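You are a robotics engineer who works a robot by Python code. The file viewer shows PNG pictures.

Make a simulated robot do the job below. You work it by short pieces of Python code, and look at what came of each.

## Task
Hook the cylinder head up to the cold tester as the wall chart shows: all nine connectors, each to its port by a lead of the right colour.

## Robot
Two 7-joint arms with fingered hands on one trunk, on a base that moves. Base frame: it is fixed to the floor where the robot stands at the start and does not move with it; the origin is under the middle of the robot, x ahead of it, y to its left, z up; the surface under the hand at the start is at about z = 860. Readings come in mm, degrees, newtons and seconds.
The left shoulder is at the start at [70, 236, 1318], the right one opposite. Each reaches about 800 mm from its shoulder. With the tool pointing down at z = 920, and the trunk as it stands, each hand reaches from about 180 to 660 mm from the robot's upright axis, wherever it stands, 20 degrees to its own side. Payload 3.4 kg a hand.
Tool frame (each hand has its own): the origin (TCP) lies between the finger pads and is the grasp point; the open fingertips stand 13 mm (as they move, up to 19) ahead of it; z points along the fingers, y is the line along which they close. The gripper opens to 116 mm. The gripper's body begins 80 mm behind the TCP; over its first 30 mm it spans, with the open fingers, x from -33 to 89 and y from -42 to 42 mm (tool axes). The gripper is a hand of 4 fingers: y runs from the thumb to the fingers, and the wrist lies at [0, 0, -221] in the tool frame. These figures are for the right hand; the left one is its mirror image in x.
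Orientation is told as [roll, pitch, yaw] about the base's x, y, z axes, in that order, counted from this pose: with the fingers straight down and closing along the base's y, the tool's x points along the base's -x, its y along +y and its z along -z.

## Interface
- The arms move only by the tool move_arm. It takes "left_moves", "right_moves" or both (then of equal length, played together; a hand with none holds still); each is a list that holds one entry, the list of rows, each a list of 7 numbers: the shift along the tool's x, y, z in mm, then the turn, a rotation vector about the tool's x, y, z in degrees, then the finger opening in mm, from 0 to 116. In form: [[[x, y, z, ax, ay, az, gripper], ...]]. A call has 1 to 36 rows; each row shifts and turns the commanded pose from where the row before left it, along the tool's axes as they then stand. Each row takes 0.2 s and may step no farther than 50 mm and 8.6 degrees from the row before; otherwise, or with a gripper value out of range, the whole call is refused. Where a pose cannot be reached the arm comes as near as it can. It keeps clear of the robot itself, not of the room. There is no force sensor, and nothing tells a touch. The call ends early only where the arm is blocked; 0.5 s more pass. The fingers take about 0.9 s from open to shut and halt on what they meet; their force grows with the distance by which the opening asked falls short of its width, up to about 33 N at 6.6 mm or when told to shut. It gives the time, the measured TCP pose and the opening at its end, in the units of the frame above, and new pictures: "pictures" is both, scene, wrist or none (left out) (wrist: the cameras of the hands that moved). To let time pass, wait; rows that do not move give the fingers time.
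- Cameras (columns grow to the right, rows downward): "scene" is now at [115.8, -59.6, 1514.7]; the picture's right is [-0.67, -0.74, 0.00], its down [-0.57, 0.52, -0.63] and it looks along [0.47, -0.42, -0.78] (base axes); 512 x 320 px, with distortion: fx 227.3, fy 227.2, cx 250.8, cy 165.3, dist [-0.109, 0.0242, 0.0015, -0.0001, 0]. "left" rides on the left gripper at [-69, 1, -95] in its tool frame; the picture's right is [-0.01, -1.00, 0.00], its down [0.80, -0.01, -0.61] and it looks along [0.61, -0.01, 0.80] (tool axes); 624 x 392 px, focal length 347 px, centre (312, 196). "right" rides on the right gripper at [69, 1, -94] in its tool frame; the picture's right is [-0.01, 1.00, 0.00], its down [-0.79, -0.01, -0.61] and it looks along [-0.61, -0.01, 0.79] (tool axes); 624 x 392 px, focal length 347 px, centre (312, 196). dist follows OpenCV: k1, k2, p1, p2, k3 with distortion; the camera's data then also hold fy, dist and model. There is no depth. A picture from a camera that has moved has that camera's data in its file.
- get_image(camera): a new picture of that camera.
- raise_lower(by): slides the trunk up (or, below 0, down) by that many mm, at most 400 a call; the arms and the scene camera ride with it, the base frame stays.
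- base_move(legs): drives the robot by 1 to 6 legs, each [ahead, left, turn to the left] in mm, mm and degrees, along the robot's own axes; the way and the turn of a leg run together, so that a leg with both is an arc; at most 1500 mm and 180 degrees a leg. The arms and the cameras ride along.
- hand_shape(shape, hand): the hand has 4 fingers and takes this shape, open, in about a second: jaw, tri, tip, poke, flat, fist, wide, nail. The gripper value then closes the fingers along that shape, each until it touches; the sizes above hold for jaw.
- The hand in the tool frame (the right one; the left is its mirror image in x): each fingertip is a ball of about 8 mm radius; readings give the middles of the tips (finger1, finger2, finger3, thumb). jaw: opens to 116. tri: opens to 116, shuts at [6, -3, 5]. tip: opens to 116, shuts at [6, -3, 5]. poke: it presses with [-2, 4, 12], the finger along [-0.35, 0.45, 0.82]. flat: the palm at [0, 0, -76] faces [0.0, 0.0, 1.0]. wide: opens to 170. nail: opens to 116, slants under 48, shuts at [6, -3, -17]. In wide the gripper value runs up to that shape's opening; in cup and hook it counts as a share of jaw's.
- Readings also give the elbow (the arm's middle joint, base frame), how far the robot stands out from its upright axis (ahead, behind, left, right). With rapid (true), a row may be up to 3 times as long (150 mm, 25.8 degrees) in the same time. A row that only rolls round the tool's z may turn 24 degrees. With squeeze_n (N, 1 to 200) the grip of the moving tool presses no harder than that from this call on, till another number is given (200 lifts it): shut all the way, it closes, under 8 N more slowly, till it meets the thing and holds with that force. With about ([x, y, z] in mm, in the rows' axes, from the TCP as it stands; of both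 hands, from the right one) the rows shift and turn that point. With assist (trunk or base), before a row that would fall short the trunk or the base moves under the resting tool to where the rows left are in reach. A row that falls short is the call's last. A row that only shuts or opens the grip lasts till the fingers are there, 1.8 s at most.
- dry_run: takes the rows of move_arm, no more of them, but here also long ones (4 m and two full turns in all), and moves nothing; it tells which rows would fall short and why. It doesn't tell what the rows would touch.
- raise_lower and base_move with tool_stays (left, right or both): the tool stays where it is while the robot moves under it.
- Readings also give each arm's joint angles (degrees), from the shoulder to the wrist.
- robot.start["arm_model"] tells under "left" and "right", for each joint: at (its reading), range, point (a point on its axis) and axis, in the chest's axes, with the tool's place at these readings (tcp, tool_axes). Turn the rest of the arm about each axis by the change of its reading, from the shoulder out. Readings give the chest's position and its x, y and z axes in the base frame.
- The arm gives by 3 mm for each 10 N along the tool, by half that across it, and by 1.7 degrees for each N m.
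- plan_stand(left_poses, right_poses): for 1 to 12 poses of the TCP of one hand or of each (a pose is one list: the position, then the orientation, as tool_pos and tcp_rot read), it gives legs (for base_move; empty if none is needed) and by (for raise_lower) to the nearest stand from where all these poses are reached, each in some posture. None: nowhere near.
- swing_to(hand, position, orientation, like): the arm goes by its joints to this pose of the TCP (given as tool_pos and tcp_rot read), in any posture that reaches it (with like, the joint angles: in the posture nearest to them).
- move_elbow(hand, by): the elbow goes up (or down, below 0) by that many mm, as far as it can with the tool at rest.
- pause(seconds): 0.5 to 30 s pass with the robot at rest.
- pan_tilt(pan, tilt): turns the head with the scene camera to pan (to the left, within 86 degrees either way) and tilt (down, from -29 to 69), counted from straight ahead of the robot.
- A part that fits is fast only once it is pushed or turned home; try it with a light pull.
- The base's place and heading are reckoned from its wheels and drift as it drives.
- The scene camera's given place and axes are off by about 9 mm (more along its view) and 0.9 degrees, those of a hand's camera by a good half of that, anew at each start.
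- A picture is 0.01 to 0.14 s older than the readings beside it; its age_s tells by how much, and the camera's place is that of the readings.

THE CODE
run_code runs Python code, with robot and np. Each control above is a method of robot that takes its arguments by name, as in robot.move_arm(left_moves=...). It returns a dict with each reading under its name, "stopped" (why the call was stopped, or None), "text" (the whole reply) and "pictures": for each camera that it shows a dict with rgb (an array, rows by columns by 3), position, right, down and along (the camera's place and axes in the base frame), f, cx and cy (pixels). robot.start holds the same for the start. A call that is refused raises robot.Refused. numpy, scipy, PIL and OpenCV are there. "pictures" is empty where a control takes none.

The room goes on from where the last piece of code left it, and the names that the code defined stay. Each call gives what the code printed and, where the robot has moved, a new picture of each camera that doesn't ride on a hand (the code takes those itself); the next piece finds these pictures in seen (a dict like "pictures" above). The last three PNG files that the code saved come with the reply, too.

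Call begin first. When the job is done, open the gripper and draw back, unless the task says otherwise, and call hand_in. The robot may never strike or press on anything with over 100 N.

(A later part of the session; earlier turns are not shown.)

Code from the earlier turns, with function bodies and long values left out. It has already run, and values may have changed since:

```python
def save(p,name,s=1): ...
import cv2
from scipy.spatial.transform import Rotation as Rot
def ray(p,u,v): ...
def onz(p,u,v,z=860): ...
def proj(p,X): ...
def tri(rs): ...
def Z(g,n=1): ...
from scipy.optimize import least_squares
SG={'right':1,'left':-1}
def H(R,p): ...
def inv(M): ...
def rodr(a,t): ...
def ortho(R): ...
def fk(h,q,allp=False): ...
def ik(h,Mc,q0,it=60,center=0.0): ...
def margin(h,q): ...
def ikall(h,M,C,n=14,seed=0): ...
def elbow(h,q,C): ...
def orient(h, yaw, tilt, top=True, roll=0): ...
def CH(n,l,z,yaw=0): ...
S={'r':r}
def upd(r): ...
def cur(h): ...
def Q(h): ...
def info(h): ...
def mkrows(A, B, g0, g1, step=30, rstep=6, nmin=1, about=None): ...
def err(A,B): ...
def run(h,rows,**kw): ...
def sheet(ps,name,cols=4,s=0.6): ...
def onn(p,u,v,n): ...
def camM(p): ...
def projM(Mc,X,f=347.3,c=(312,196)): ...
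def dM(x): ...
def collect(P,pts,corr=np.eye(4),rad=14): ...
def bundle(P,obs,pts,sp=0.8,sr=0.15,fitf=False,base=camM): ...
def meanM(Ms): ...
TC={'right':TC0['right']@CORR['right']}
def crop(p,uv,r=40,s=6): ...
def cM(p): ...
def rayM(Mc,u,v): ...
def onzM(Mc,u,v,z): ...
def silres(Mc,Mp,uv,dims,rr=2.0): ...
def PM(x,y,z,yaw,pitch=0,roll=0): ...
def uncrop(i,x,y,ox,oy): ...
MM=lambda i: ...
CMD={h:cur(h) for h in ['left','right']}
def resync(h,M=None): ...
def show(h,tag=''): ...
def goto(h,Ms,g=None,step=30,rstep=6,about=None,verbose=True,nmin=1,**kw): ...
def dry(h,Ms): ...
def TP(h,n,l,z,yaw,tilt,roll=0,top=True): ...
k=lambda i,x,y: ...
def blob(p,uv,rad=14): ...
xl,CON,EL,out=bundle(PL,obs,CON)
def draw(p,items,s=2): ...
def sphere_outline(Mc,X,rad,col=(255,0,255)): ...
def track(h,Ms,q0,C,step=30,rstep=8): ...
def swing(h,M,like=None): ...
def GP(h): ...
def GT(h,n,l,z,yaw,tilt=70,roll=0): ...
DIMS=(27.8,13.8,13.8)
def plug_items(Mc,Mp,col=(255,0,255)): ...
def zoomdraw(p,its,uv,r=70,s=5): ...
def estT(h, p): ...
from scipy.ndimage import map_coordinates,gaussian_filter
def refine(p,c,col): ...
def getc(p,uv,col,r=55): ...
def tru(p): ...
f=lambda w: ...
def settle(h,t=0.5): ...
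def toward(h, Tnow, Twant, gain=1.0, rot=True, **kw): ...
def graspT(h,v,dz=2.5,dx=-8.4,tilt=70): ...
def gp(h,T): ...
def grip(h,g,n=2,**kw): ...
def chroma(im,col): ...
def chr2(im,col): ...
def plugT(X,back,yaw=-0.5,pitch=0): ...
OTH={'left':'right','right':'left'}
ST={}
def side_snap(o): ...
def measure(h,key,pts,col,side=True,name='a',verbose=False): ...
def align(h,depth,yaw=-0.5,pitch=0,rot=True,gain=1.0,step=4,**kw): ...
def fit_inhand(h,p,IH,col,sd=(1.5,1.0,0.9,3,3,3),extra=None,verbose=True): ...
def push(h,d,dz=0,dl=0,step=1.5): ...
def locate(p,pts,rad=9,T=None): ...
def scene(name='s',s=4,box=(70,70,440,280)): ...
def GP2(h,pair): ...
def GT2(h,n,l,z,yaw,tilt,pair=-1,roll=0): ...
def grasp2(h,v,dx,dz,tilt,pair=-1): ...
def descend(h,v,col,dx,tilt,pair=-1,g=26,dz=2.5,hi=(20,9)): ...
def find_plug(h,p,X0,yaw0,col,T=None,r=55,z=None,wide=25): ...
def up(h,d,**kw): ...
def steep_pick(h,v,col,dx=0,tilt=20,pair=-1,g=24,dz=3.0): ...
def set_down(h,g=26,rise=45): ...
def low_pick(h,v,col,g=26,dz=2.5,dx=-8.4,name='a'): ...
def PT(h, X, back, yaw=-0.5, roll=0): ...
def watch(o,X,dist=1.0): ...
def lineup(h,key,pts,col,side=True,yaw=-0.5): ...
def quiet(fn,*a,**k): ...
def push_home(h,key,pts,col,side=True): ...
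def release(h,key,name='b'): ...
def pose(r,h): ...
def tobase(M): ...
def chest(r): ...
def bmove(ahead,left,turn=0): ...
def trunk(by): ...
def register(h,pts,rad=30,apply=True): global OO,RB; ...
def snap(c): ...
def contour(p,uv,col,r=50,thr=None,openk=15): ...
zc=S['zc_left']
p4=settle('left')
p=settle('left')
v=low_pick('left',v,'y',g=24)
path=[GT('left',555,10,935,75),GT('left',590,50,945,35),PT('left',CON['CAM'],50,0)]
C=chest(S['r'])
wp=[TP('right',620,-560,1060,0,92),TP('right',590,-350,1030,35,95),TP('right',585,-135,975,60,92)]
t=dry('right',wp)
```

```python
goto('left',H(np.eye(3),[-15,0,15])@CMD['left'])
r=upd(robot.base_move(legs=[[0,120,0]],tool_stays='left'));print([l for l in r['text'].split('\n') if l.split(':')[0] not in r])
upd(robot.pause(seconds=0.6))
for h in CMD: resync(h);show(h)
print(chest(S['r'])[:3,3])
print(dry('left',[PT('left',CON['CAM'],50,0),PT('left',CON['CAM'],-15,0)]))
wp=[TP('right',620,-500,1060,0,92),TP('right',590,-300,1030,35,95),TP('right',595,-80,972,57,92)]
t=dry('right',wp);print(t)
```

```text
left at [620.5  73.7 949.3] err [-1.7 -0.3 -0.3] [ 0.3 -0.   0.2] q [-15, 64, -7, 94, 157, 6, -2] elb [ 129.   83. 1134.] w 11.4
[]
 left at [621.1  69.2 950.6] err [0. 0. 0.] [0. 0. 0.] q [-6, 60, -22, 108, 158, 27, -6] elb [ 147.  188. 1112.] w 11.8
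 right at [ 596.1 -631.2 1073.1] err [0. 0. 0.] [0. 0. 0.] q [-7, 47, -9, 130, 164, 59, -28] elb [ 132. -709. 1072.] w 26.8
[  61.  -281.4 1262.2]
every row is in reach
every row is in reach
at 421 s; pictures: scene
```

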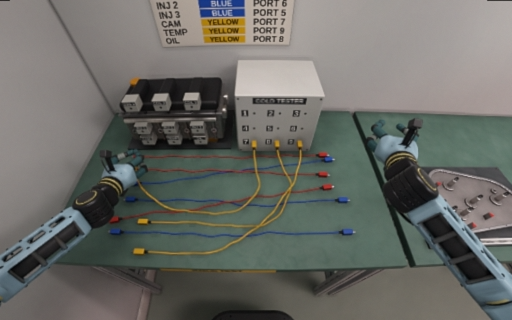

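```python
goto('right',wp,g=116)
p=register('right',CON,14);save(p,'c',1.5)
goto('left',PT('left',CON['CAM'],45,0))
measure('left','CAM',CON,'y',True,'a');save(ST['p'],'b',1.5);save(snap('right'),'c',1.5)
```

```text
right at [595.  -80.1 971.6] err [ 0.  -0.1 -0.4] [ 0.1 -0.2 -0.2] q [22, -7, -44, 64, 126, -16, -27] elb [ 246. -463. 1021.] w 116.1
register ['CAM', 'I1', 'I2', 'TEMP'] w [0.06, 1.37, -0.76, 0.3] res [0.2, 0.2, 0.2, 0.2] shift at holes [-1.6  4.8 -0.8]
 left at [642.3  73.6 934.4] err [ 0.  -0.4 -0.2] [ 0.3 -0.   0. ] q [2, 57, -28, 101, 157, 24, -7] elb [ 164.  178. 1101.] w 11.8
locate ['CAM', 'I1', 'I2', 'TEMP'] shift [ 0.7 -0.5  0. ] [0.14, 0.12, 0.08] res 0.15
locate ['CAM', 'I1', 'I2', 'I3', 'TEMP'] shift [ 1.6  1.  -1.9] [0.1, 0.15, 0.05] res 0.48
inhand d [0.32, 0.43, 0.54, 1.73, -0.28, -1.5, -0.35, -0.44] med 0.05 n 57 outl 5 tip [10.1  1.2 36. ]
>> tip-hole [-42.49, -0.42, -0.09] yaw -0.4 pitch up 0.3 cmd err [ 2.7 -0.4 -1.4]
at 428 s; pictures: scene, a.png, b.png, c.png
```

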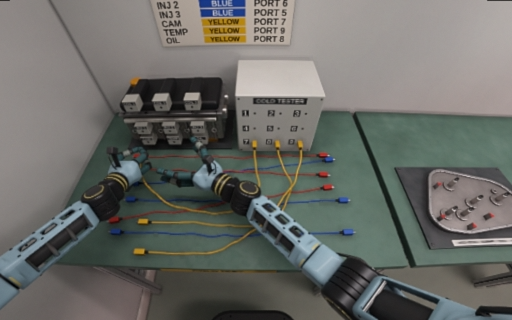

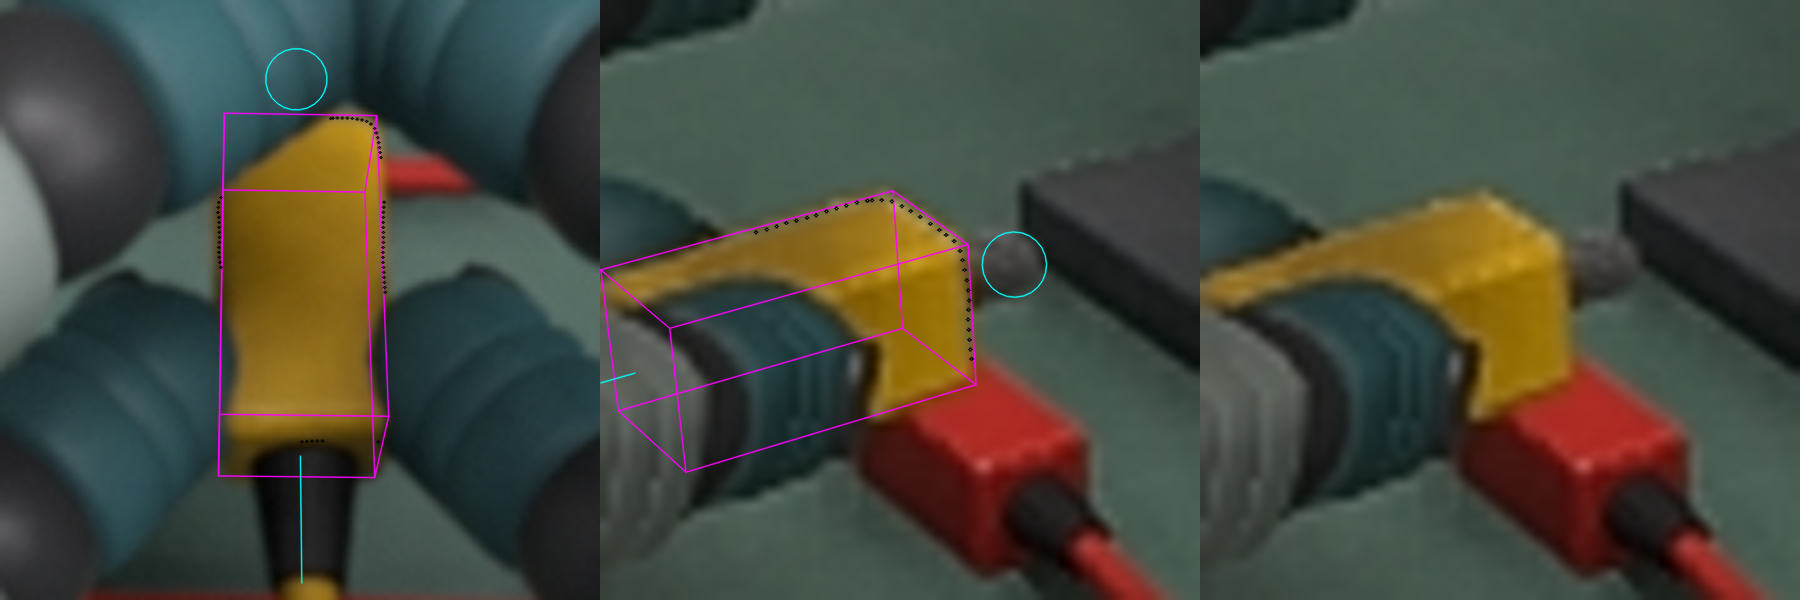

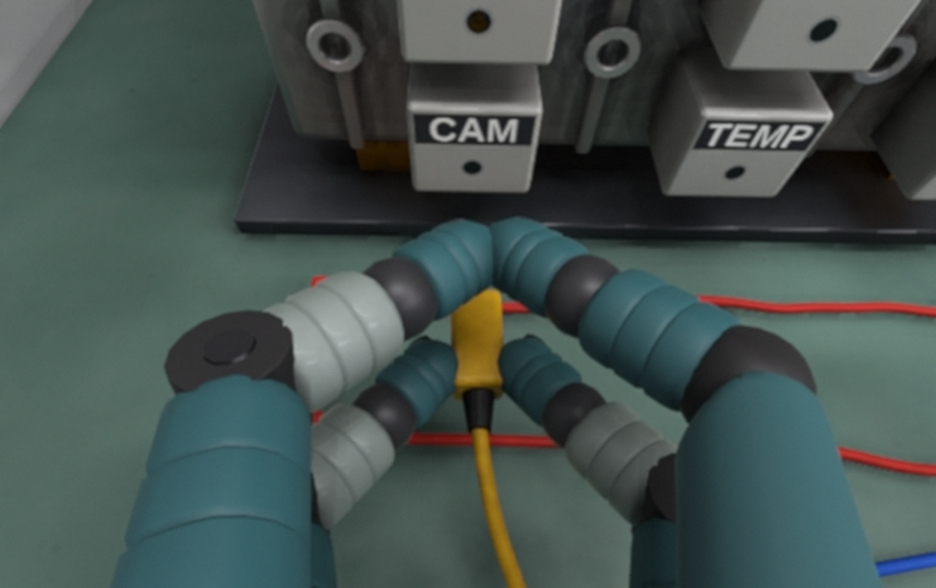

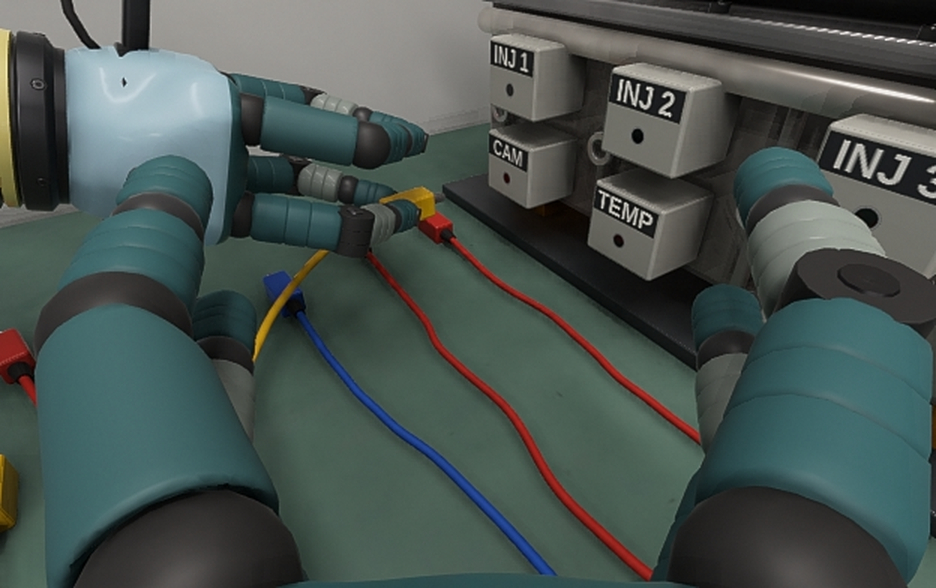

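```python
def fit_inhand(h,p,IH,col,sd=(1.5,1.0,1.2,2.5,1.3,3),extra=None,verbose=True):
    Mc=TC[h];uv=projM(Mc,IH[:3,3])[0];c=getc(p,uv,col,45)
    keep=np.ones(len(c),bool)
    for sy in(-1,1): keep&=np.linalg.norm(c-projM(Mc,GP(h)+[0,sy*13,0])[0],axis=1)>25
    c=c[keep];c=c[np.abs(silres(Mc,IH,c,DIMS))<3.0];piv=inv(IH)@np.r_[GP(h),1]
    mk=lambda w:IH@H(np.eye(3),piv[:3])@dM(w[:6])@H(np.eye(3),-piv[:3])
    s0,s1=(-0.05,-0.55) if h=='right' else (-0.2,-0.15)
    def f(w):
        o=[(silres(Mc,mk(w),c,DIMS)-w[6])/0.25,w[:6]/np.array(sd),[(w[6]-s0)/0.1,(w[7]-s1)/(0.3 if h=='right' else 0.15)]]
        if extra is not None: o.append(extra(mk(w))-w[7]/0.35)
        return np.concatenate(o)
    s=least_squares(f,np.r_[np.zeros(6),s0,s1],loss='cauchy',f_scale=1.5,jac='3-point');M=mk(s.x)
    rs=silres(Mc,M,c,DIMS)-s.x[6]
    if verbose: print('inhand d',s.x.round(2).tolist(),'med',np.median(np.abs(rs)).round(2),'n',len(c),'outl',int((np.abs(rs)>.6).sum()),'tip',(M@[24,0,0,1])[:3])
    return M,zoomdraw(p,plug_items(Mc,M)+[('c',q,0.2,(0,0,0)) for q in c],uv,60,5)
lineup('left','CAM',CON,'y',yaw=-0.3);save(ST['p'],'b',1.5)
```

```text
locate ['CAM', 'I1', 'I2', 'TEMP'] shift [ 0.6 -0.5  0.2] [0.16, 0.11, 0.1] res 0.17
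locate ['CAM', 'I1', 'I2', 'I3', 'TEMP'] shift [ 1.5  1.  -1.9] [0.11, 0.11, 0.01] res 0.46
inhand d [0.3, 0.38, 0.36, 1.4, -0.56, -1.33, -0.33, -0.38] med 0.07 n 53 outl 0 tip [10.2  1.2 36. ]
>> tip-hole [-42.7, -0.33, -0.06] yaw -0.2 pitch up 0.6 cmd err [ 2.5 -0.4 -1.4]
locate ['I1', 'I2', 'TEMP'] shift [ 1.2 -0.3 -0.3] [0.05, 0.07, 0.12] res 0.04
locate ['CAM', 'I1', 'I2', 'I3', 'TEMP'] shift [ 1.5  1.1 -1.9] [0.12, 0.13, 0.02] res 0.47
inhand d [-0.02, 0.49, 0.43, -0.37, -0.56, -2.2, -0.34, -0.19] med 0.02 n 48 outl 0 tip [10.2  0.8 35.7]
>> tip-hole [-13.1, 1.23, 0.72] yaw -0.9 pitch up 0.2 cmd err [ 1.6  1.2 -0.8]
locate ['I1', 'I2', 'TEMP'] shift [ 0.2 -0.2  0. ] [0.06, 0.09, 0.06] res 0.04
locate ['I1', 'I2', 'I3', 'TEMP'] shift [ 1.4  1.2 -1.9] [0.05, 0.15, -0.04] res 0.38
inhand d [0.01, 0.51, 0.22, -0.1, -0.66, -2.37, -0.22, -0.07] med 0.06 n 45 outl 0 tip [10.4  0.7 35.7]
>> tip-hole [-3.55, -0.25, -0.62] yaw -0.5 pitch up 0.2 cmd err [ 1.   1.  -1.3]
locate ['I1', 'I2', 'TEMP'] shift [ 1.  -0.6 -0.3] [-0.02, 0.07, 0.05] res 0.04
locate ['I1', 'I2', 'I3', 'TEMP'] shift [ 1.5  1.2 -1.9] [0.03, 0.15, -0.04] res 0.38
inhand d [0.04, 0.51, 0.26, -0.08, -0.54, -2.13, -0.18, -0.07] med 0.07 n 39 outl 0 tip [10.4  0.9 35.8]
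>> tip-hole [-2.45, -0.13, 0.22] yaw -0.3 pitch up 0.1 cmd err [ 0.5  0.8 -1.2]
 left at [684.4  73.4 934.2] err [-0.6  0.3 -0.9] [ 0.1 -0.2  0.1] q [19, 56, -43, 92, 160, 24, -4] elb [ 205.  174. 1108.] w 11.8
at 433 s; pictures: scene, a.png, b.png
```

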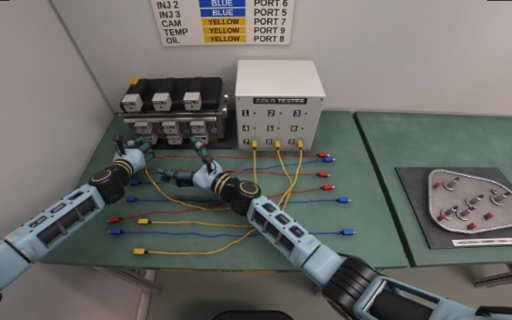

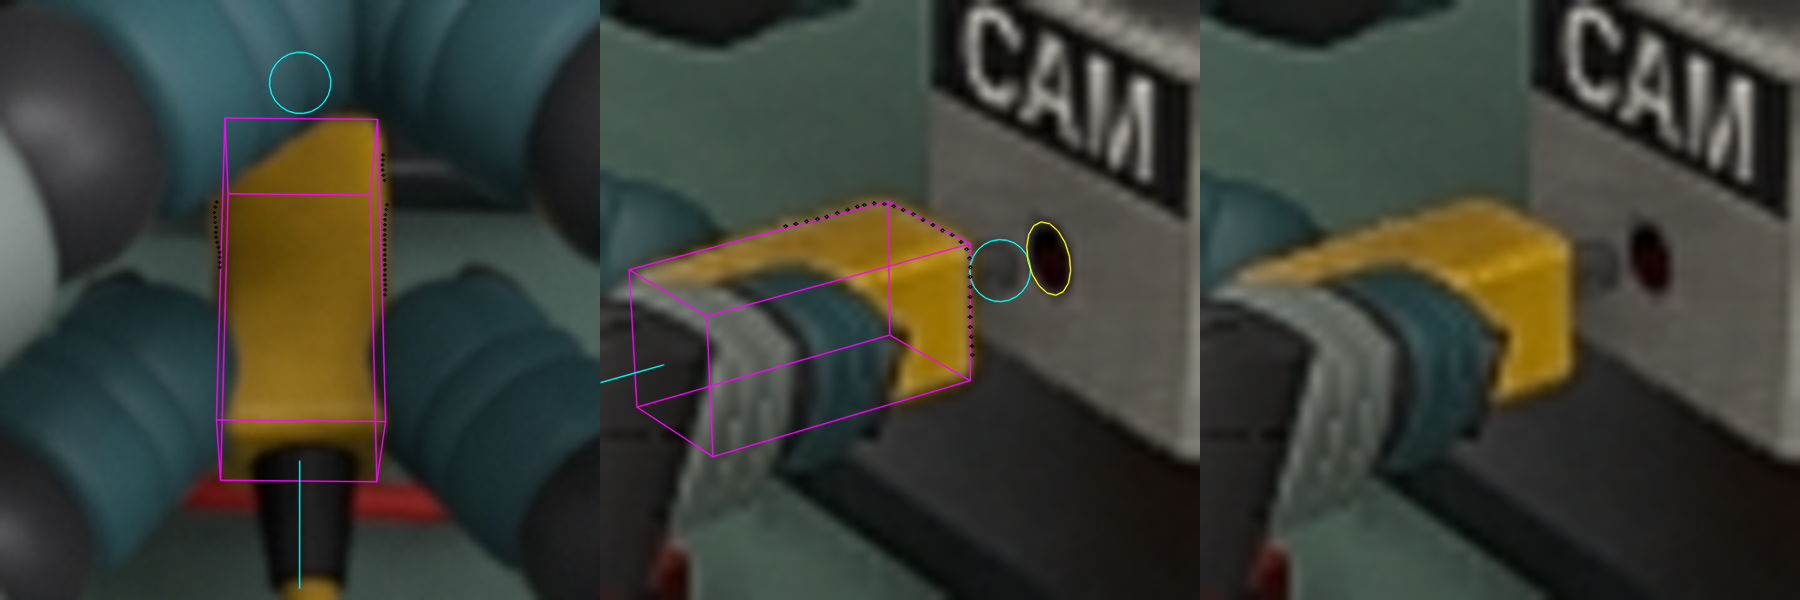

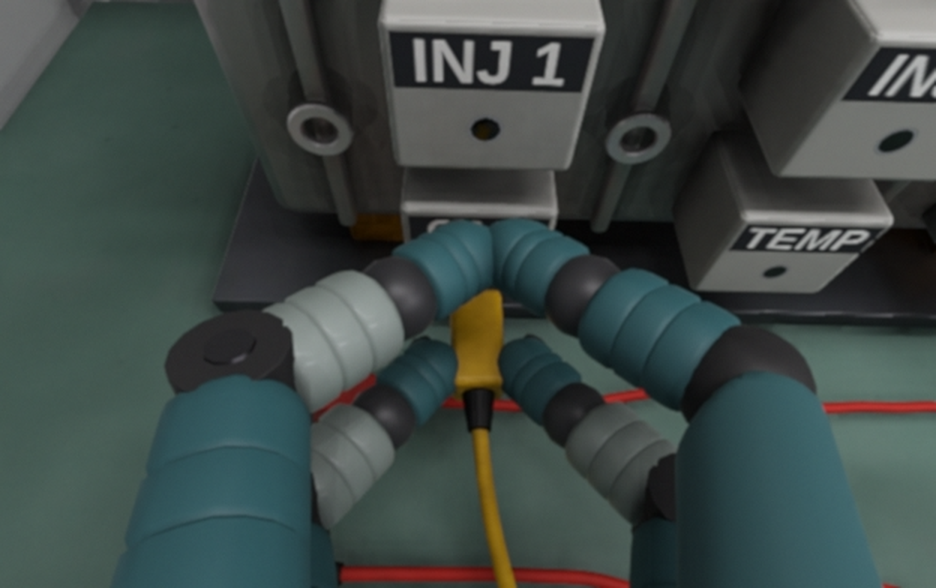

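```python
if push_home('left','CAM',CON,'y'): release('left','CAM')
```

```text
push depth [3.96, -0.12, -1.15] lag 0.8 yaw -0.0 pit -1.0 tip [10.8  1.1 35.7]
push depth [4.96, -0.35, -0.78] lag 2.6 yaw 1.5 pit -0.4 tip [10.3  1.6 34.8]
push depth [6.46, -0.05, -0.69] lag 4.5 yaw 0.8 pit -1.0 tip [10.7  1.3 34.9]
push depth [10.46, 0.05, -0.25] lag 3.6 yaw 1.0 pit -1.2 tip [10.8  1.5 34.6]
push depth [10.56, -0.03, -0.43] lag 5.0 yaw -0.4 pit -1.2 tip [11.1  0.8 34.4]
pull depth [10.56, -0.12, -0.22] lag -1.3 yaw 0.4 pit -0.9 tip [11.   1.2 35.5]
HOME
at 448 s; pictures: scene, a.png, b.png
```

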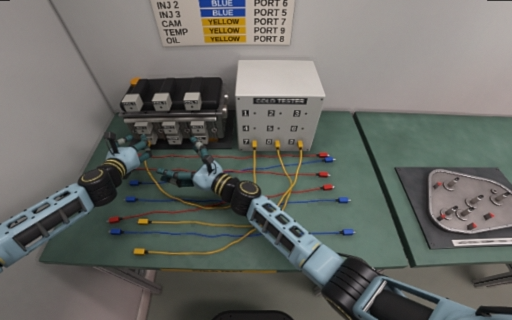

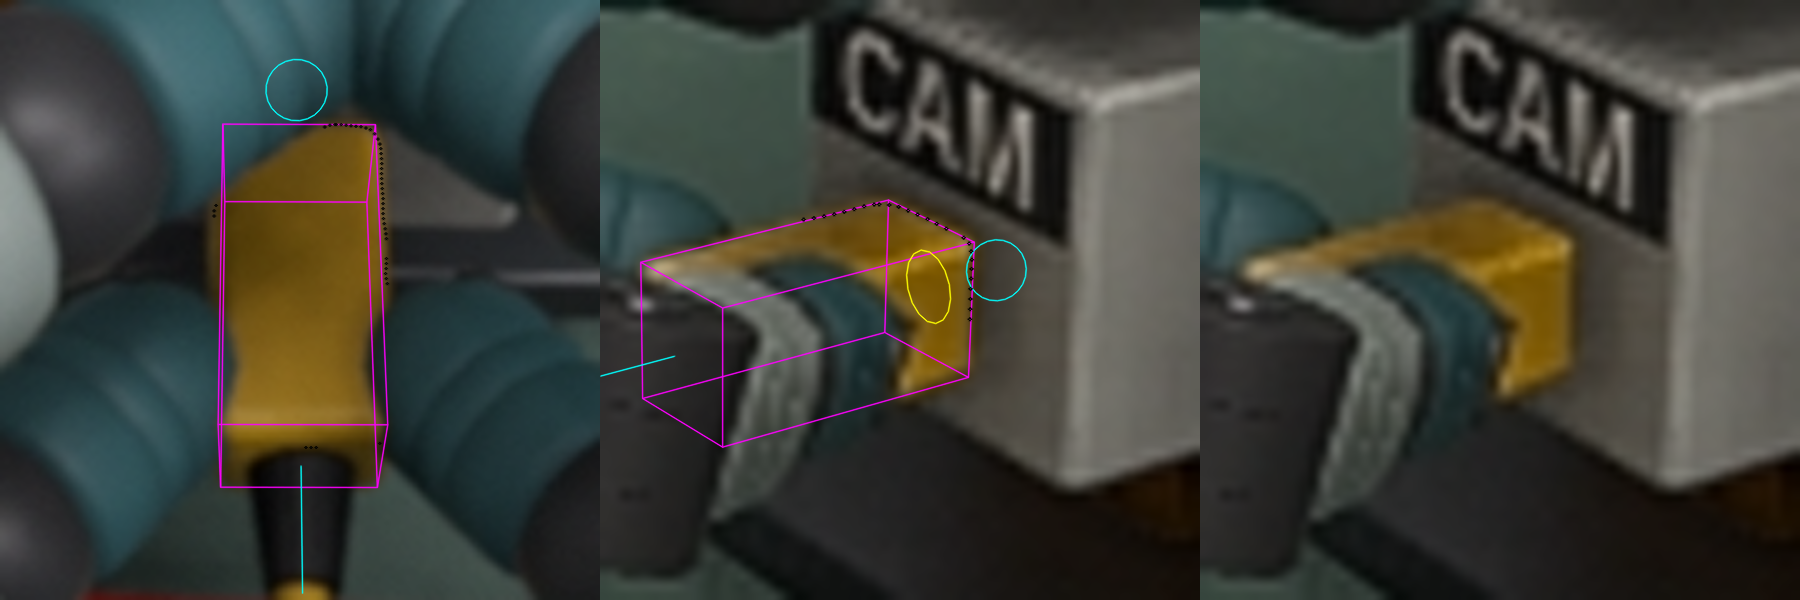

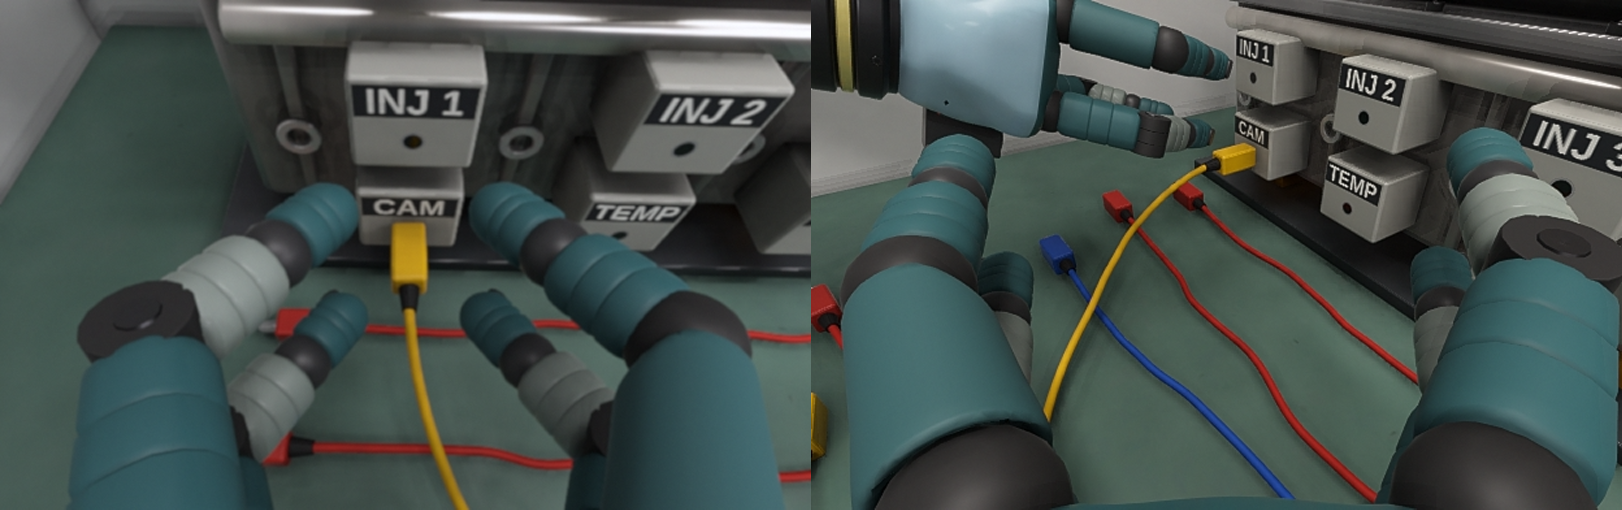

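```python
RPARK=[TP('right',590,-300,1030,35,95),TP('right',620,-500,1060,5,92)]
goto('right',RPARK)
path=[GT('left',600,70,990,20),GT('left',520,50,970,65),GT('left',449,19,912,90)]
print(dry('left',path+[GT('left',449,19,870,90)]))
print(dry('left',path+[GT('left',358,5,912,90),GT('left',358,5,870,90)]))
scene(box=(60,50,430,280))
```

```text
right at [ 619.6 -499.1 1058.7] err [-0.4  0.9 -1.3] [ 0.2 -0.2  0.3] q [-8, 32, -17, 119, 134, 25, -18] elb [ 129. -655. 1025.] w 116.1
every row is in reach
every row is in reach
at 452 s; pictures: scene, s.png
```

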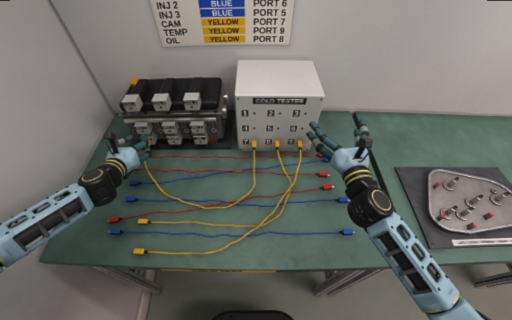

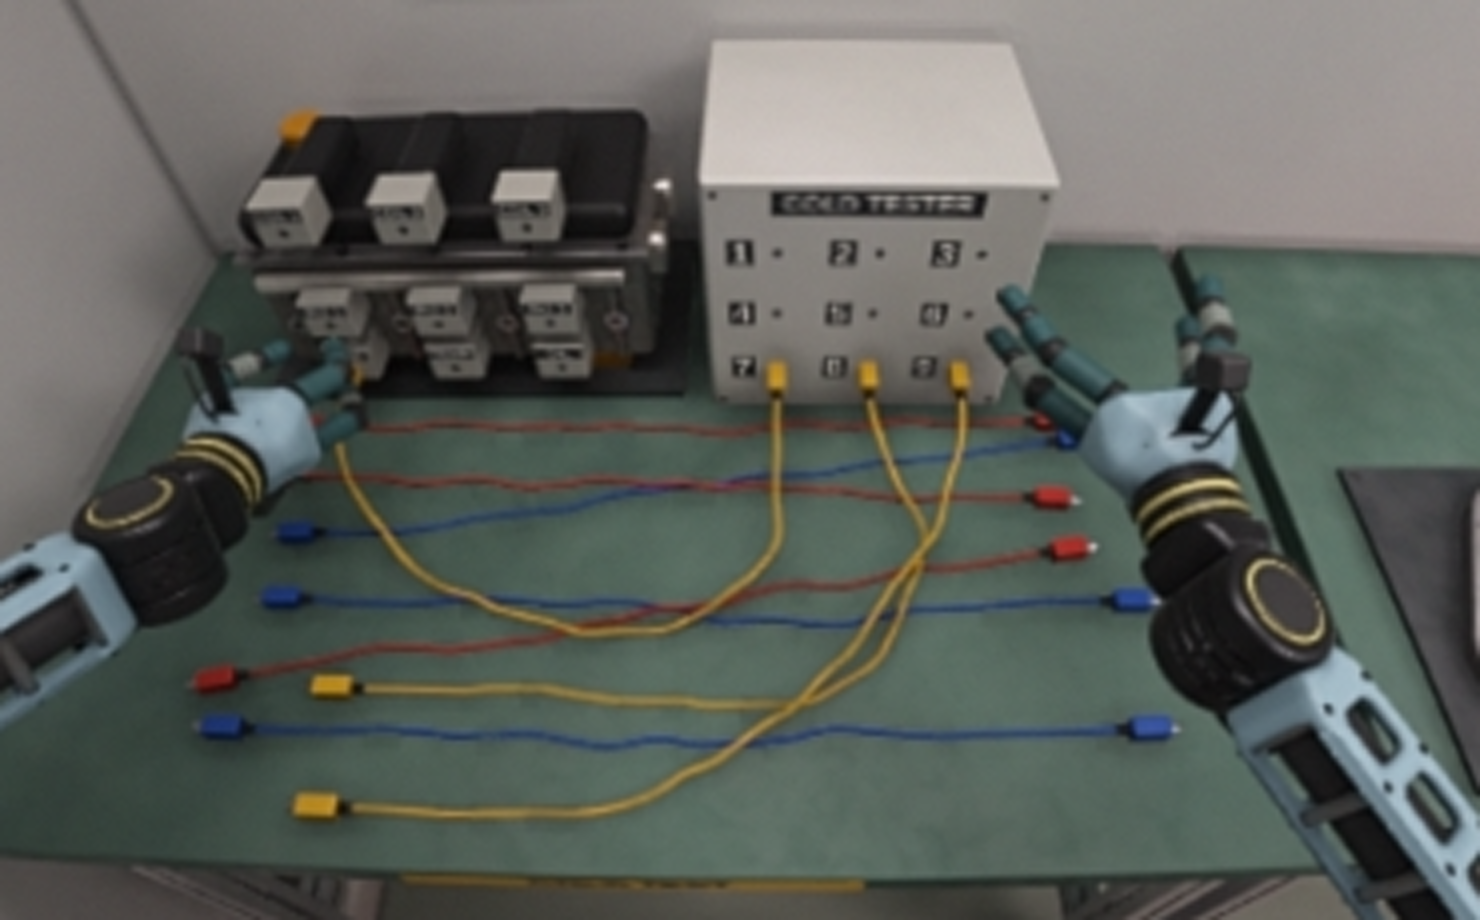

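```python
goto('left',path,g=36)
p=settle('left');v,im=find_plug('left',p,[449,27],90,'y');save(p,'a',1.5)
```

```text
left at [448.7  23.2 930.2] err [-0.3  2.4 -1.4] [0.2 0.  0.1] q [1, -5, -20, 95, 104, 111, -1] elb [165. -80. 994.] w 36.5
plug [448.49, 29.96, 867.0, 90.3] swell -0.14 med res 0.05 n 144 outl 16
at 457 s; pictures: scene, a.png
```

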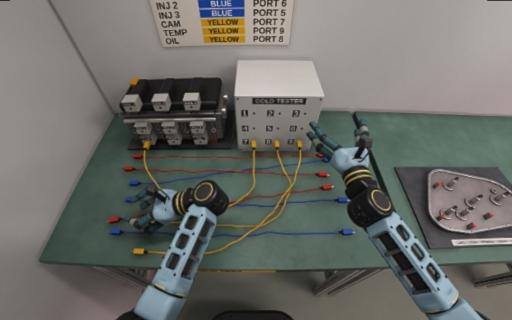

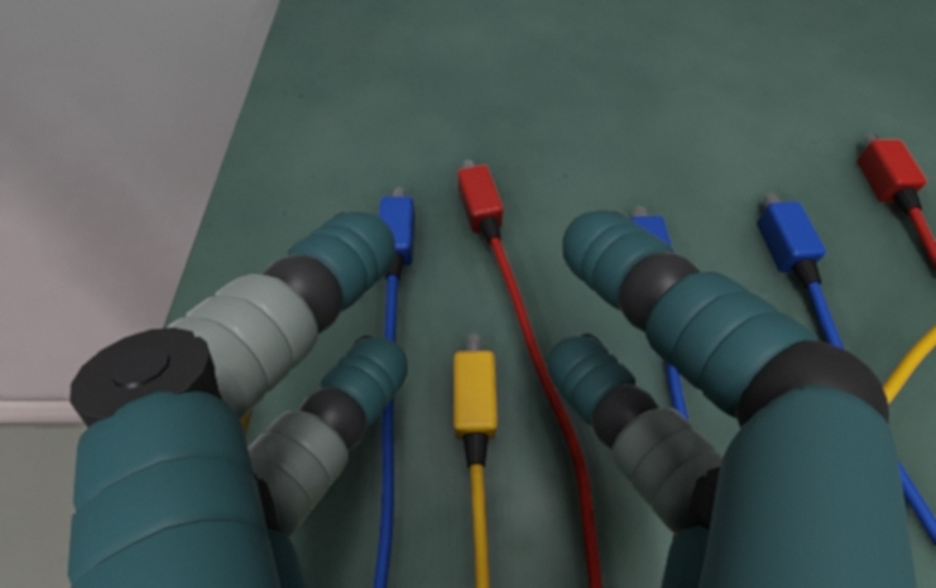

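```python
def brief(): print('\n'.join(l for l in S['log'].split('\n') if l[:2] in('>>',' r',' l','IH','od','le','in') and not l.startswith('inhand') or 'jump' in l))
v=quiet(low_pick,'left',v,'y',g=22,name='c');print(S['log'][-560:])
path=[GT('left',460,20,945,80),GT('left',530,-40,960,40),GT('left',600,-107,945,0),PT('left',CON['OIL'],45,-0.3)]
t=dry('left',path);print(t)
if 'every' in t:
    goto('left',path,step=20,rstep=5)
    wp=[TP('right',595,-330,1030,35,95),watch('right',CON['OIL'])]
    t=dry('right',wp);print(t)
    if 'every' in t:
        goto('right',wp)
        quiet(lineup,'left','OIL',CON,'y',yaw=-0.3);brief();sheet([ST['p'],snap('right')],'b',2,1.3)
```

```text
11
left over [ 0.1 -0.1 -0.5]
 left at [448.2  23.1 889.5] err [ 0.  -0.4 -0.7] [0.2 0.1 0.3] q [0, -9, -16, 87, 102, 106, 6] elb [160. -93. 994.] w 22.2
grip 17 16.7 [[-19.3, 16.8, 3.8], [18.9, 16.8, 4.4], [19.7, -17.5, 4.9], [-18.5, -15.2, 4.8]]
grip 8 13.2 [[-18.8, 3.7, -1.1], [19.2, 12.0, 2.4], [19.2, -11.8, 3.0], [-18.2, -7.1, 0.6]]
plug [447.68, 30.0, 867.0, 88.85] swell -0.28 med res 0.2 n 107 outl 36
IH0 [19.2  1.1 13.3] [-0.335, -0.029, 0.942]
inhand d [0.49, -0.33, -0.92, 0.63, 0.95, 1.84, -0.2, -0.15] med 0.05 n 67 outl 9 tip [12.4  1.1 36.8]

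every row is in reach
 left at [ 641.8 -105.8  934. ] err [ 0.5  1.7 -0.7] [ 0.  -0.1 -0.1] q [2, 22, -28, 104, 149, 38, -34] elb [ 168.   49. 1005.] w 13.2
every row is in reach
 right at [ 603.2 -236.2  970.1] err [-1.8 -2.1 -0.1] [0.4 0.  0.4] q [16, 18, -40, 84, 132, -21, -19] elb [ 226. -582. 1015.] w 116.1
>> tip-hole [-43.36, 2.04, 0.14] yaw -1.5 pitch up 1.1 cmd err [ 2.   2.3 -1.5]
>> tip-hole [-13.55, -0.8, 6.67] yaw -0.3 pitch up -0.1 cmd err [ 0.8  1.6 -1.6]
>> tip-hole [-3.33, -0.81, -6.24] yaw -1.7 pitch up -0.1 cmd err [ 0.5  1.3 -1. ]
>> tip-hole [1.59, -0.12, 0.12] yaw -0.5 pitch up -0.2 cmd err [ 1.1  0.8 -1.2]
 left at [ 683.6 -107.   932.7] err [-1.3  1.7 -1.5] [-0.   0.2 -0.2] q [11, 19, -30, 95, 152, 38, -36] elb [ 205.   31. 1009.] w 13.2
at 484 s; pictures: scene, c.png, a.png, b.png
```

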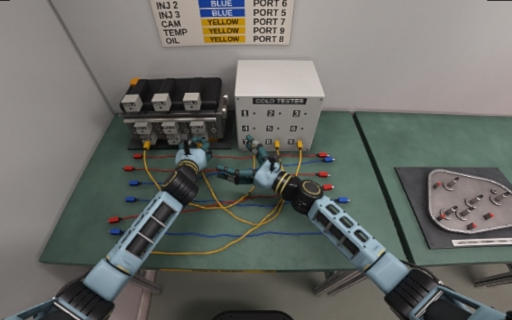

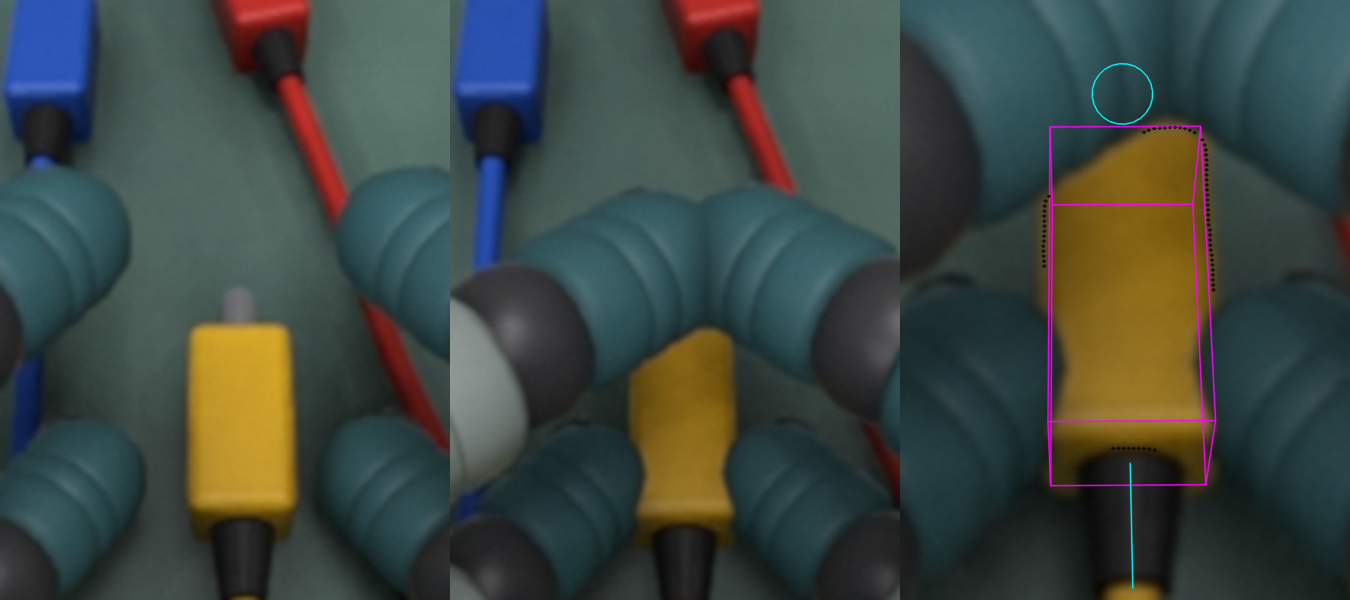

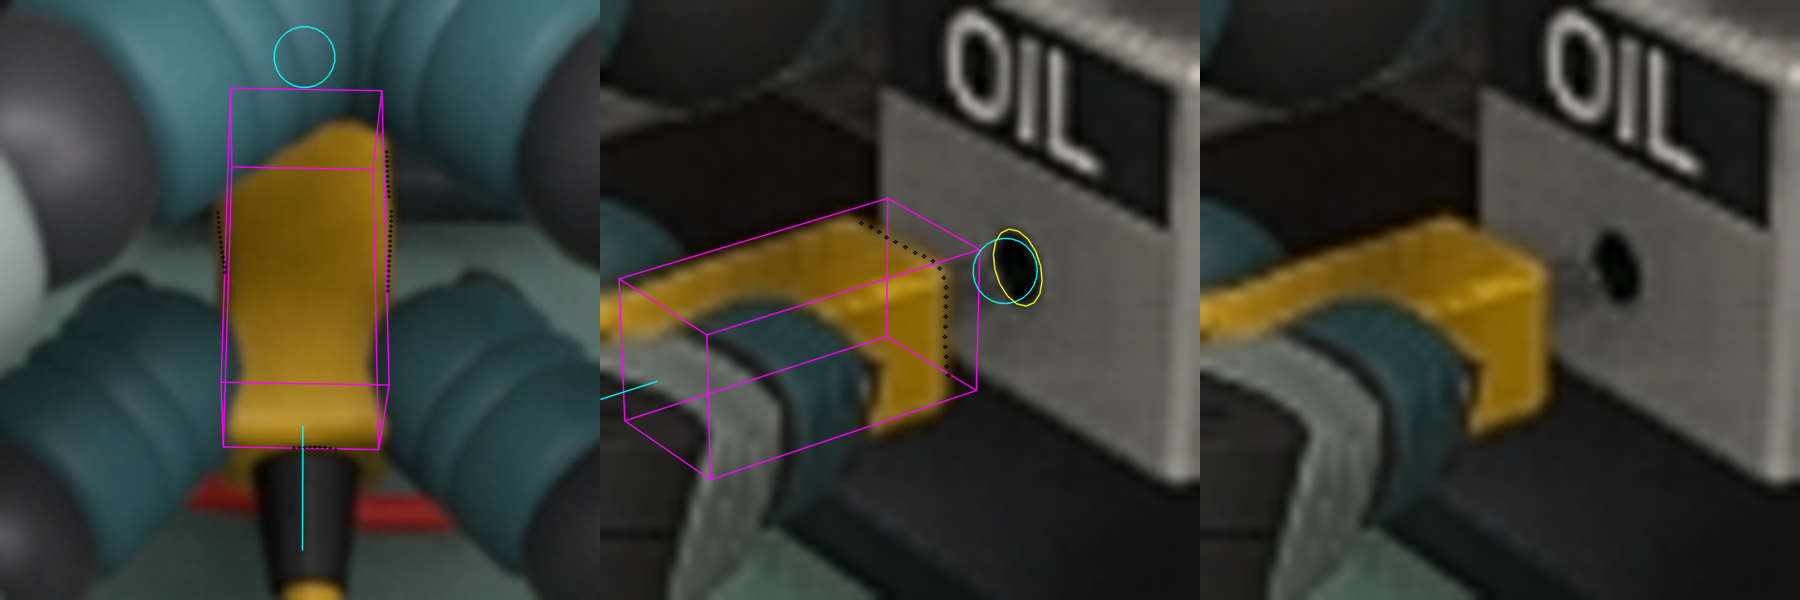

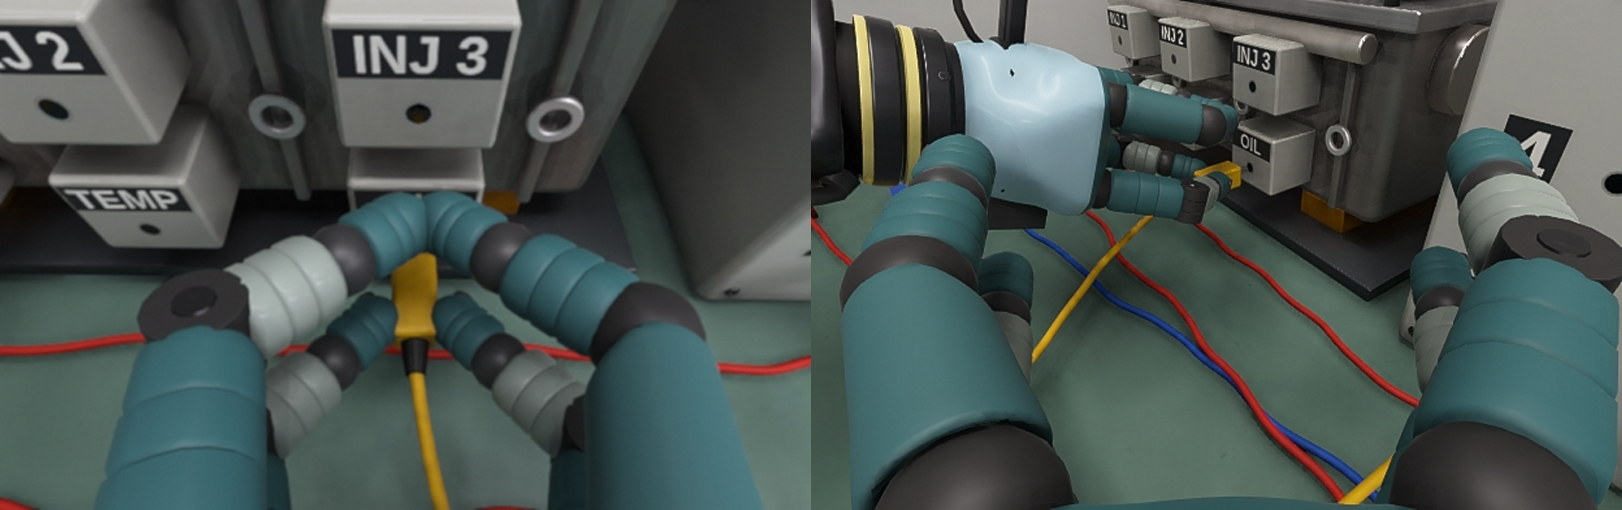

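```python
def segdist(o,d,a,b):
    # distance of rays (o,d[n]) from the segment a-b
    t=np.linspace(0,1,9)[:,None];Pq=a+(b-a)*t-o
    return np.linalg.norm(np.cross(d[:,None,:],Pq[None]),axis=2).min(1)
def finger_caps(h):
    caps=[];s=SG[h]
    for sy in(-1,1):
        for x,ys,zs in[(-19*s,(12.5,26,42),(3.5,-9,-30)),(19*s,(5.5,20,37),(0.5,-10,-31))]:
            Pq=[np.array([x,sy*y,z]) for y,z in zip(ys,zs)]+[np.array([x,sy*30,-78.])]
            caps+=[(Pq[0],Pq[1],9.5,x*s<0),(Pq[1],Pq[2],11,x*s<0),(Pq[2],Pq[3],12,x*s<0)]
    return caps
def edge_pts(p,Mc,Mp,col,h=None,W=4.5):
    # Mc, Mp in the holding tool's frame
    hb=np.array(DIMS)/2-2;V=np.array([[x,y,z] for x in(-1,1) for y in(-1,1) for z in(-1,1)])*hb;V=V@Mp[:3,:3].T+Mp[:3,3]
    pts=np.vstack([[it[1] for it in sphere_outline(Mc,X,2.0)] for X in V]).astype(np.float32)
    hull=cv2.convexHull(pts)[:,0,:].astype(float);hull=np.vstack([hull,hull[:1]])
    L_=np.r_[0,np.cumsum(np.linalg.norm(np.diff(hull,axis=0),axis=1))];s=np.arange(0,L_[-1],1.0)
    at=lambda s:np.c_[np.interp(s%L_[-1],L_,hull[:,0]),np.interp(s%L_[-1],L_,hull[:,1])]
    c=at(s);tg=at(s+.5)-at(s-.5);nr=np.c_[tg[:,1],-tg[:,0]];nr/=np.linalg.norm(nr,axis=1)[:,None]
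    nr*=np.sign(((c-c.mean(0))*nr).sum(1))[:,None]
    d=np.c_[(c-[312,196])/347.3,np.ones(len(c))]@Mc[:3,:3].T;d/=np.linalg.norm(d,axis=1)[:,None];o=Mc[:3,3]
    ok=segdist(o,d,(Mp@[-14,0,0,1])[:3],(Mp@[-40,0,0,1])[:3])>6.0
    if h is not None:
        dp=np.linalg.norm(Mp[:3,3]-o)
        for a,b,r,low in finger_caps(h):
            if low and p['cam']!=h and np.sign(a[1])!=np.sign(o[1]): continue
            ok&=segdist(o,d,a,b)>r+0.6
    A=chr2(p['rgb'],col);t=np.linspace(-W-2,W+2,53)
    Pq=(c-0.5)[:,None,:]+nr[:,None,:]*t[None,:,None];pr=map_coordinates(A,[Pq[...,1],Pq[...,0]],order=1,mode='nearest')
    g=-np.gradient(gaussian_filter(pr,(0,3)),axis=1);g[:,np.abs(t)>W]=0;g=g*np.exp(-0.5*(t/W)**2)
    c2=c+nr*t[g.argmax(1)][:,None];w=2.0 if p['cam']=='right' else 2.8;t=np.linspace(-w,w,23)
    for it in range(2):
        Pq=(c2-0.5)[:,None,:]+nr[:,None,:]*t[None,:,None];pr=map_coordinates(A,[Pq[...,1],Pq[...,0]],order=1,mode='nearest')
        a,b=pr[:,:3].mean(1),pr[:,-3:].mean(1);fr=np.clip((pr-b[:,None])/np.maximum(a-b,5)[:,None],0,1)
        c2=c2+nr*((fr.mean(1)-0.5)*2*w*23/22)[:,None]
    ok&=((a-b)>16)&(b<0.55*a)
    return c2[ok]
def rob(r,k=1.5): return np.sign(r)*k*np.sqrt(np.log1p((r/k)**2))
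SW={'left':-0.22,'right':-0.06};SWS={'left':-0.55,'right':-0.12}
def fit2(h,p,IH0,IH,col,side=None,sd=(1.5,1.0,1.2,2.5,1.3,2.5)):
    piv=inv(IH0)@np.r_[GP(h),1];mk=lambda w:IH0@H(np.eye(3),piv[:3])@dM(w[:6])@H(np.eye(3),-piv[:3])
    M=IH;w=np.r_[np.zeros(6),SW[h],SWS[OTH[h]]];cl=np.zeros((0,2))
    for it in range(2):
        c=edge_pts(p,TC[h],M,col,h,4.5 if it==0 else 2.5)
        if side is not None: cl=edge_pts(side[0],side[1],M,col,h,4.0 if it==0 else 2.0)
        def f(w):
            o=[w[:6]/np.array(sd),[(w[6]-SW[h])/0.1,(w[7]-SWS[OTH[h]])/0.15]]
            if len(c): o.append(rob((silres(TC[h],mk(w),c,DIMS)-w[6])/0.25)*0.6)
            if len(cl): o.append(rob((silres(side[1],mk(w),cl,DIMS)-w[7])/0.3)*0.7)
            return np.concatenate(o)
        w=least_squares(f,w,jac='3-point').x;M=mk(w)
    r1=np.abs(silres(TC[h],M,c,DIMS)-w[6]) if len(c) else [9];r2=np.abs(silres(side[1],M,cl,DIMS)-w[7]) if len(cl) else [9]
    print('inhand d',w.round(2).tolist(),'main',len(c),np.median(r1).round(2),'side',len(cl),np.median(r2).round(2),'tip',(M@[24,0,0,1])[:3])
    ST['nfit']=(len(c),len(cl));ST['w']=w
    return M,c,cl
def fit_inhand(h,p,IH,col,**k):
    M,c,cl=fit2(h,p,IH,IH,col)
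    return M,zoomdraw(p,plug_items(TC[h],M)+[('c',q,0.2,(0,0,0)) for q in c],projM(TC[h],IH[:3,3])[0],60,5)
def measure(h,key,pts,col,side=True,name='a'):
    p=settle(h);T,ob=locate(p,pts);sd=None;ST['nloc']=len(ob)
    if side:
        pl=side_snap(OTH[h]);TL,obl=locate(pl,pts,rad=7);Ml=TL@TC[OTH[h]];sd=(pl,inv(T)@Ml)
    IH,c,cl=fit2(h,p,ST['IH0'],ST['IH'],col,sd);ST['IH']=IH
    W=T@IH;tip=(W@[24,0,0,1])[:3];d=tip-pts[key]
    yaw=np.degrees(np.arctan2(W[1,0],W[0,0]));pit=np.degrees(np.arcsin(W[2,0]))
    print('>> tip-hole',d.round(2).tolist(),'yaw',round(yaw,1),'pitch up',round(pit,1),'cmd err',err(CMD[h],T)[0],'n',ST['nfit'],len(ob),'w',ST['w'][:6])
    ims=[zoomdraw(p,plug_items(TC[h],IH)+[('c',q,0.2,(0,0,0)) for q in c],projM(TC[h],ST['IH0'][:3,3])[0],60,5)]
    if side:
        tt=np.linspace(0,2*np.pi,17);u=projM(Ml,pts[key]+3.3*np.c_[np.zeros(17),np.cos(tt),np.sin(tt)]);uv=projM(Ml,(W@[10,0,0,1])[:3])[0]
        ims.append(zoomdraw(pl,plug_items(Ml,W)+[('c',q,0.15,(0,0,0)) for q in cl]+[('l',a,b,(255,255,0)) for a,b in zip(u[:-1],u[1:])],uv,30,10))
        ims.append(crop(pl,uv,30,10));ST['pl']=pl
    sheet(ims,name,len(ims),1)
    ST.update(T=T,W=W,d=d,yaw=yaw,pit=pit,p=p);return d
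def low_pick(h,v,col,g=26,dz=2.5,dx=-8.4,name='a'):
    v,p=descend(h,v,col,dx,70,-1,g,dz)
    IH0=inv(p['T'])@PM(*v);IH0[1,3]=0.6*IH0[1,3]+0.4*{'left':1.1,'right':0.2}[h];print('IH0',IH0[:3,3],IH0[:3,0].round(3).tolist())
    grip(h,17);grip(h,8);p2=settle(h);S['zc_'+h]=gp(h,CMD[h])[2]
    up(h,15,step=5,verbose=False);p3=settle(h)
    IH,im=fit_inhand(h,p3,IH0,col);ST.update(IH0=IH0,IH=IH,skip=None)
    sheet([crop(q,(320,185 if h=='right' else 215),(75,100),3) for q in (p,p2)]+[im[:,75:525]],name,3,1)
    return v
ST['IH0'][:3,:3]=ST['IH0'][:3,:3]@Rot.from_euler('z',1.5,degrees=True).as_matrix();ST['IH']=ST['IH0'].copy()
measure('left','OIL',CON,'y',True,'a')
```

```text
locate ['I2', 'I3', 'TEMP'] shift [ 1.5 -1.2 -0. ] [0.03, -0.01, -0.03] res 0.01
locate ['I1', 'I2', 'I3'] shift [ 0.3  0.1 -0.3] [0.07, -0.12, -0.06] res 0.2
inhand d [-0.59, -0.28, -0.04, 0.99, -0.85, -0.21, -0.19, -0.16] main 44 0.13 side 60 0.1 tip [10.9  0.7 35.2]
>> tip-hole [-1.78, 0.1, -0.45] yaw 0.3 pitch up 0.7 cmd err [ 1.   0.8 -1.2] n (44, 60) 3 w [-0.6 -0.3 -0.   1.  -0.9 -0.2]
at 485 s; pictures: scene, a.png
```

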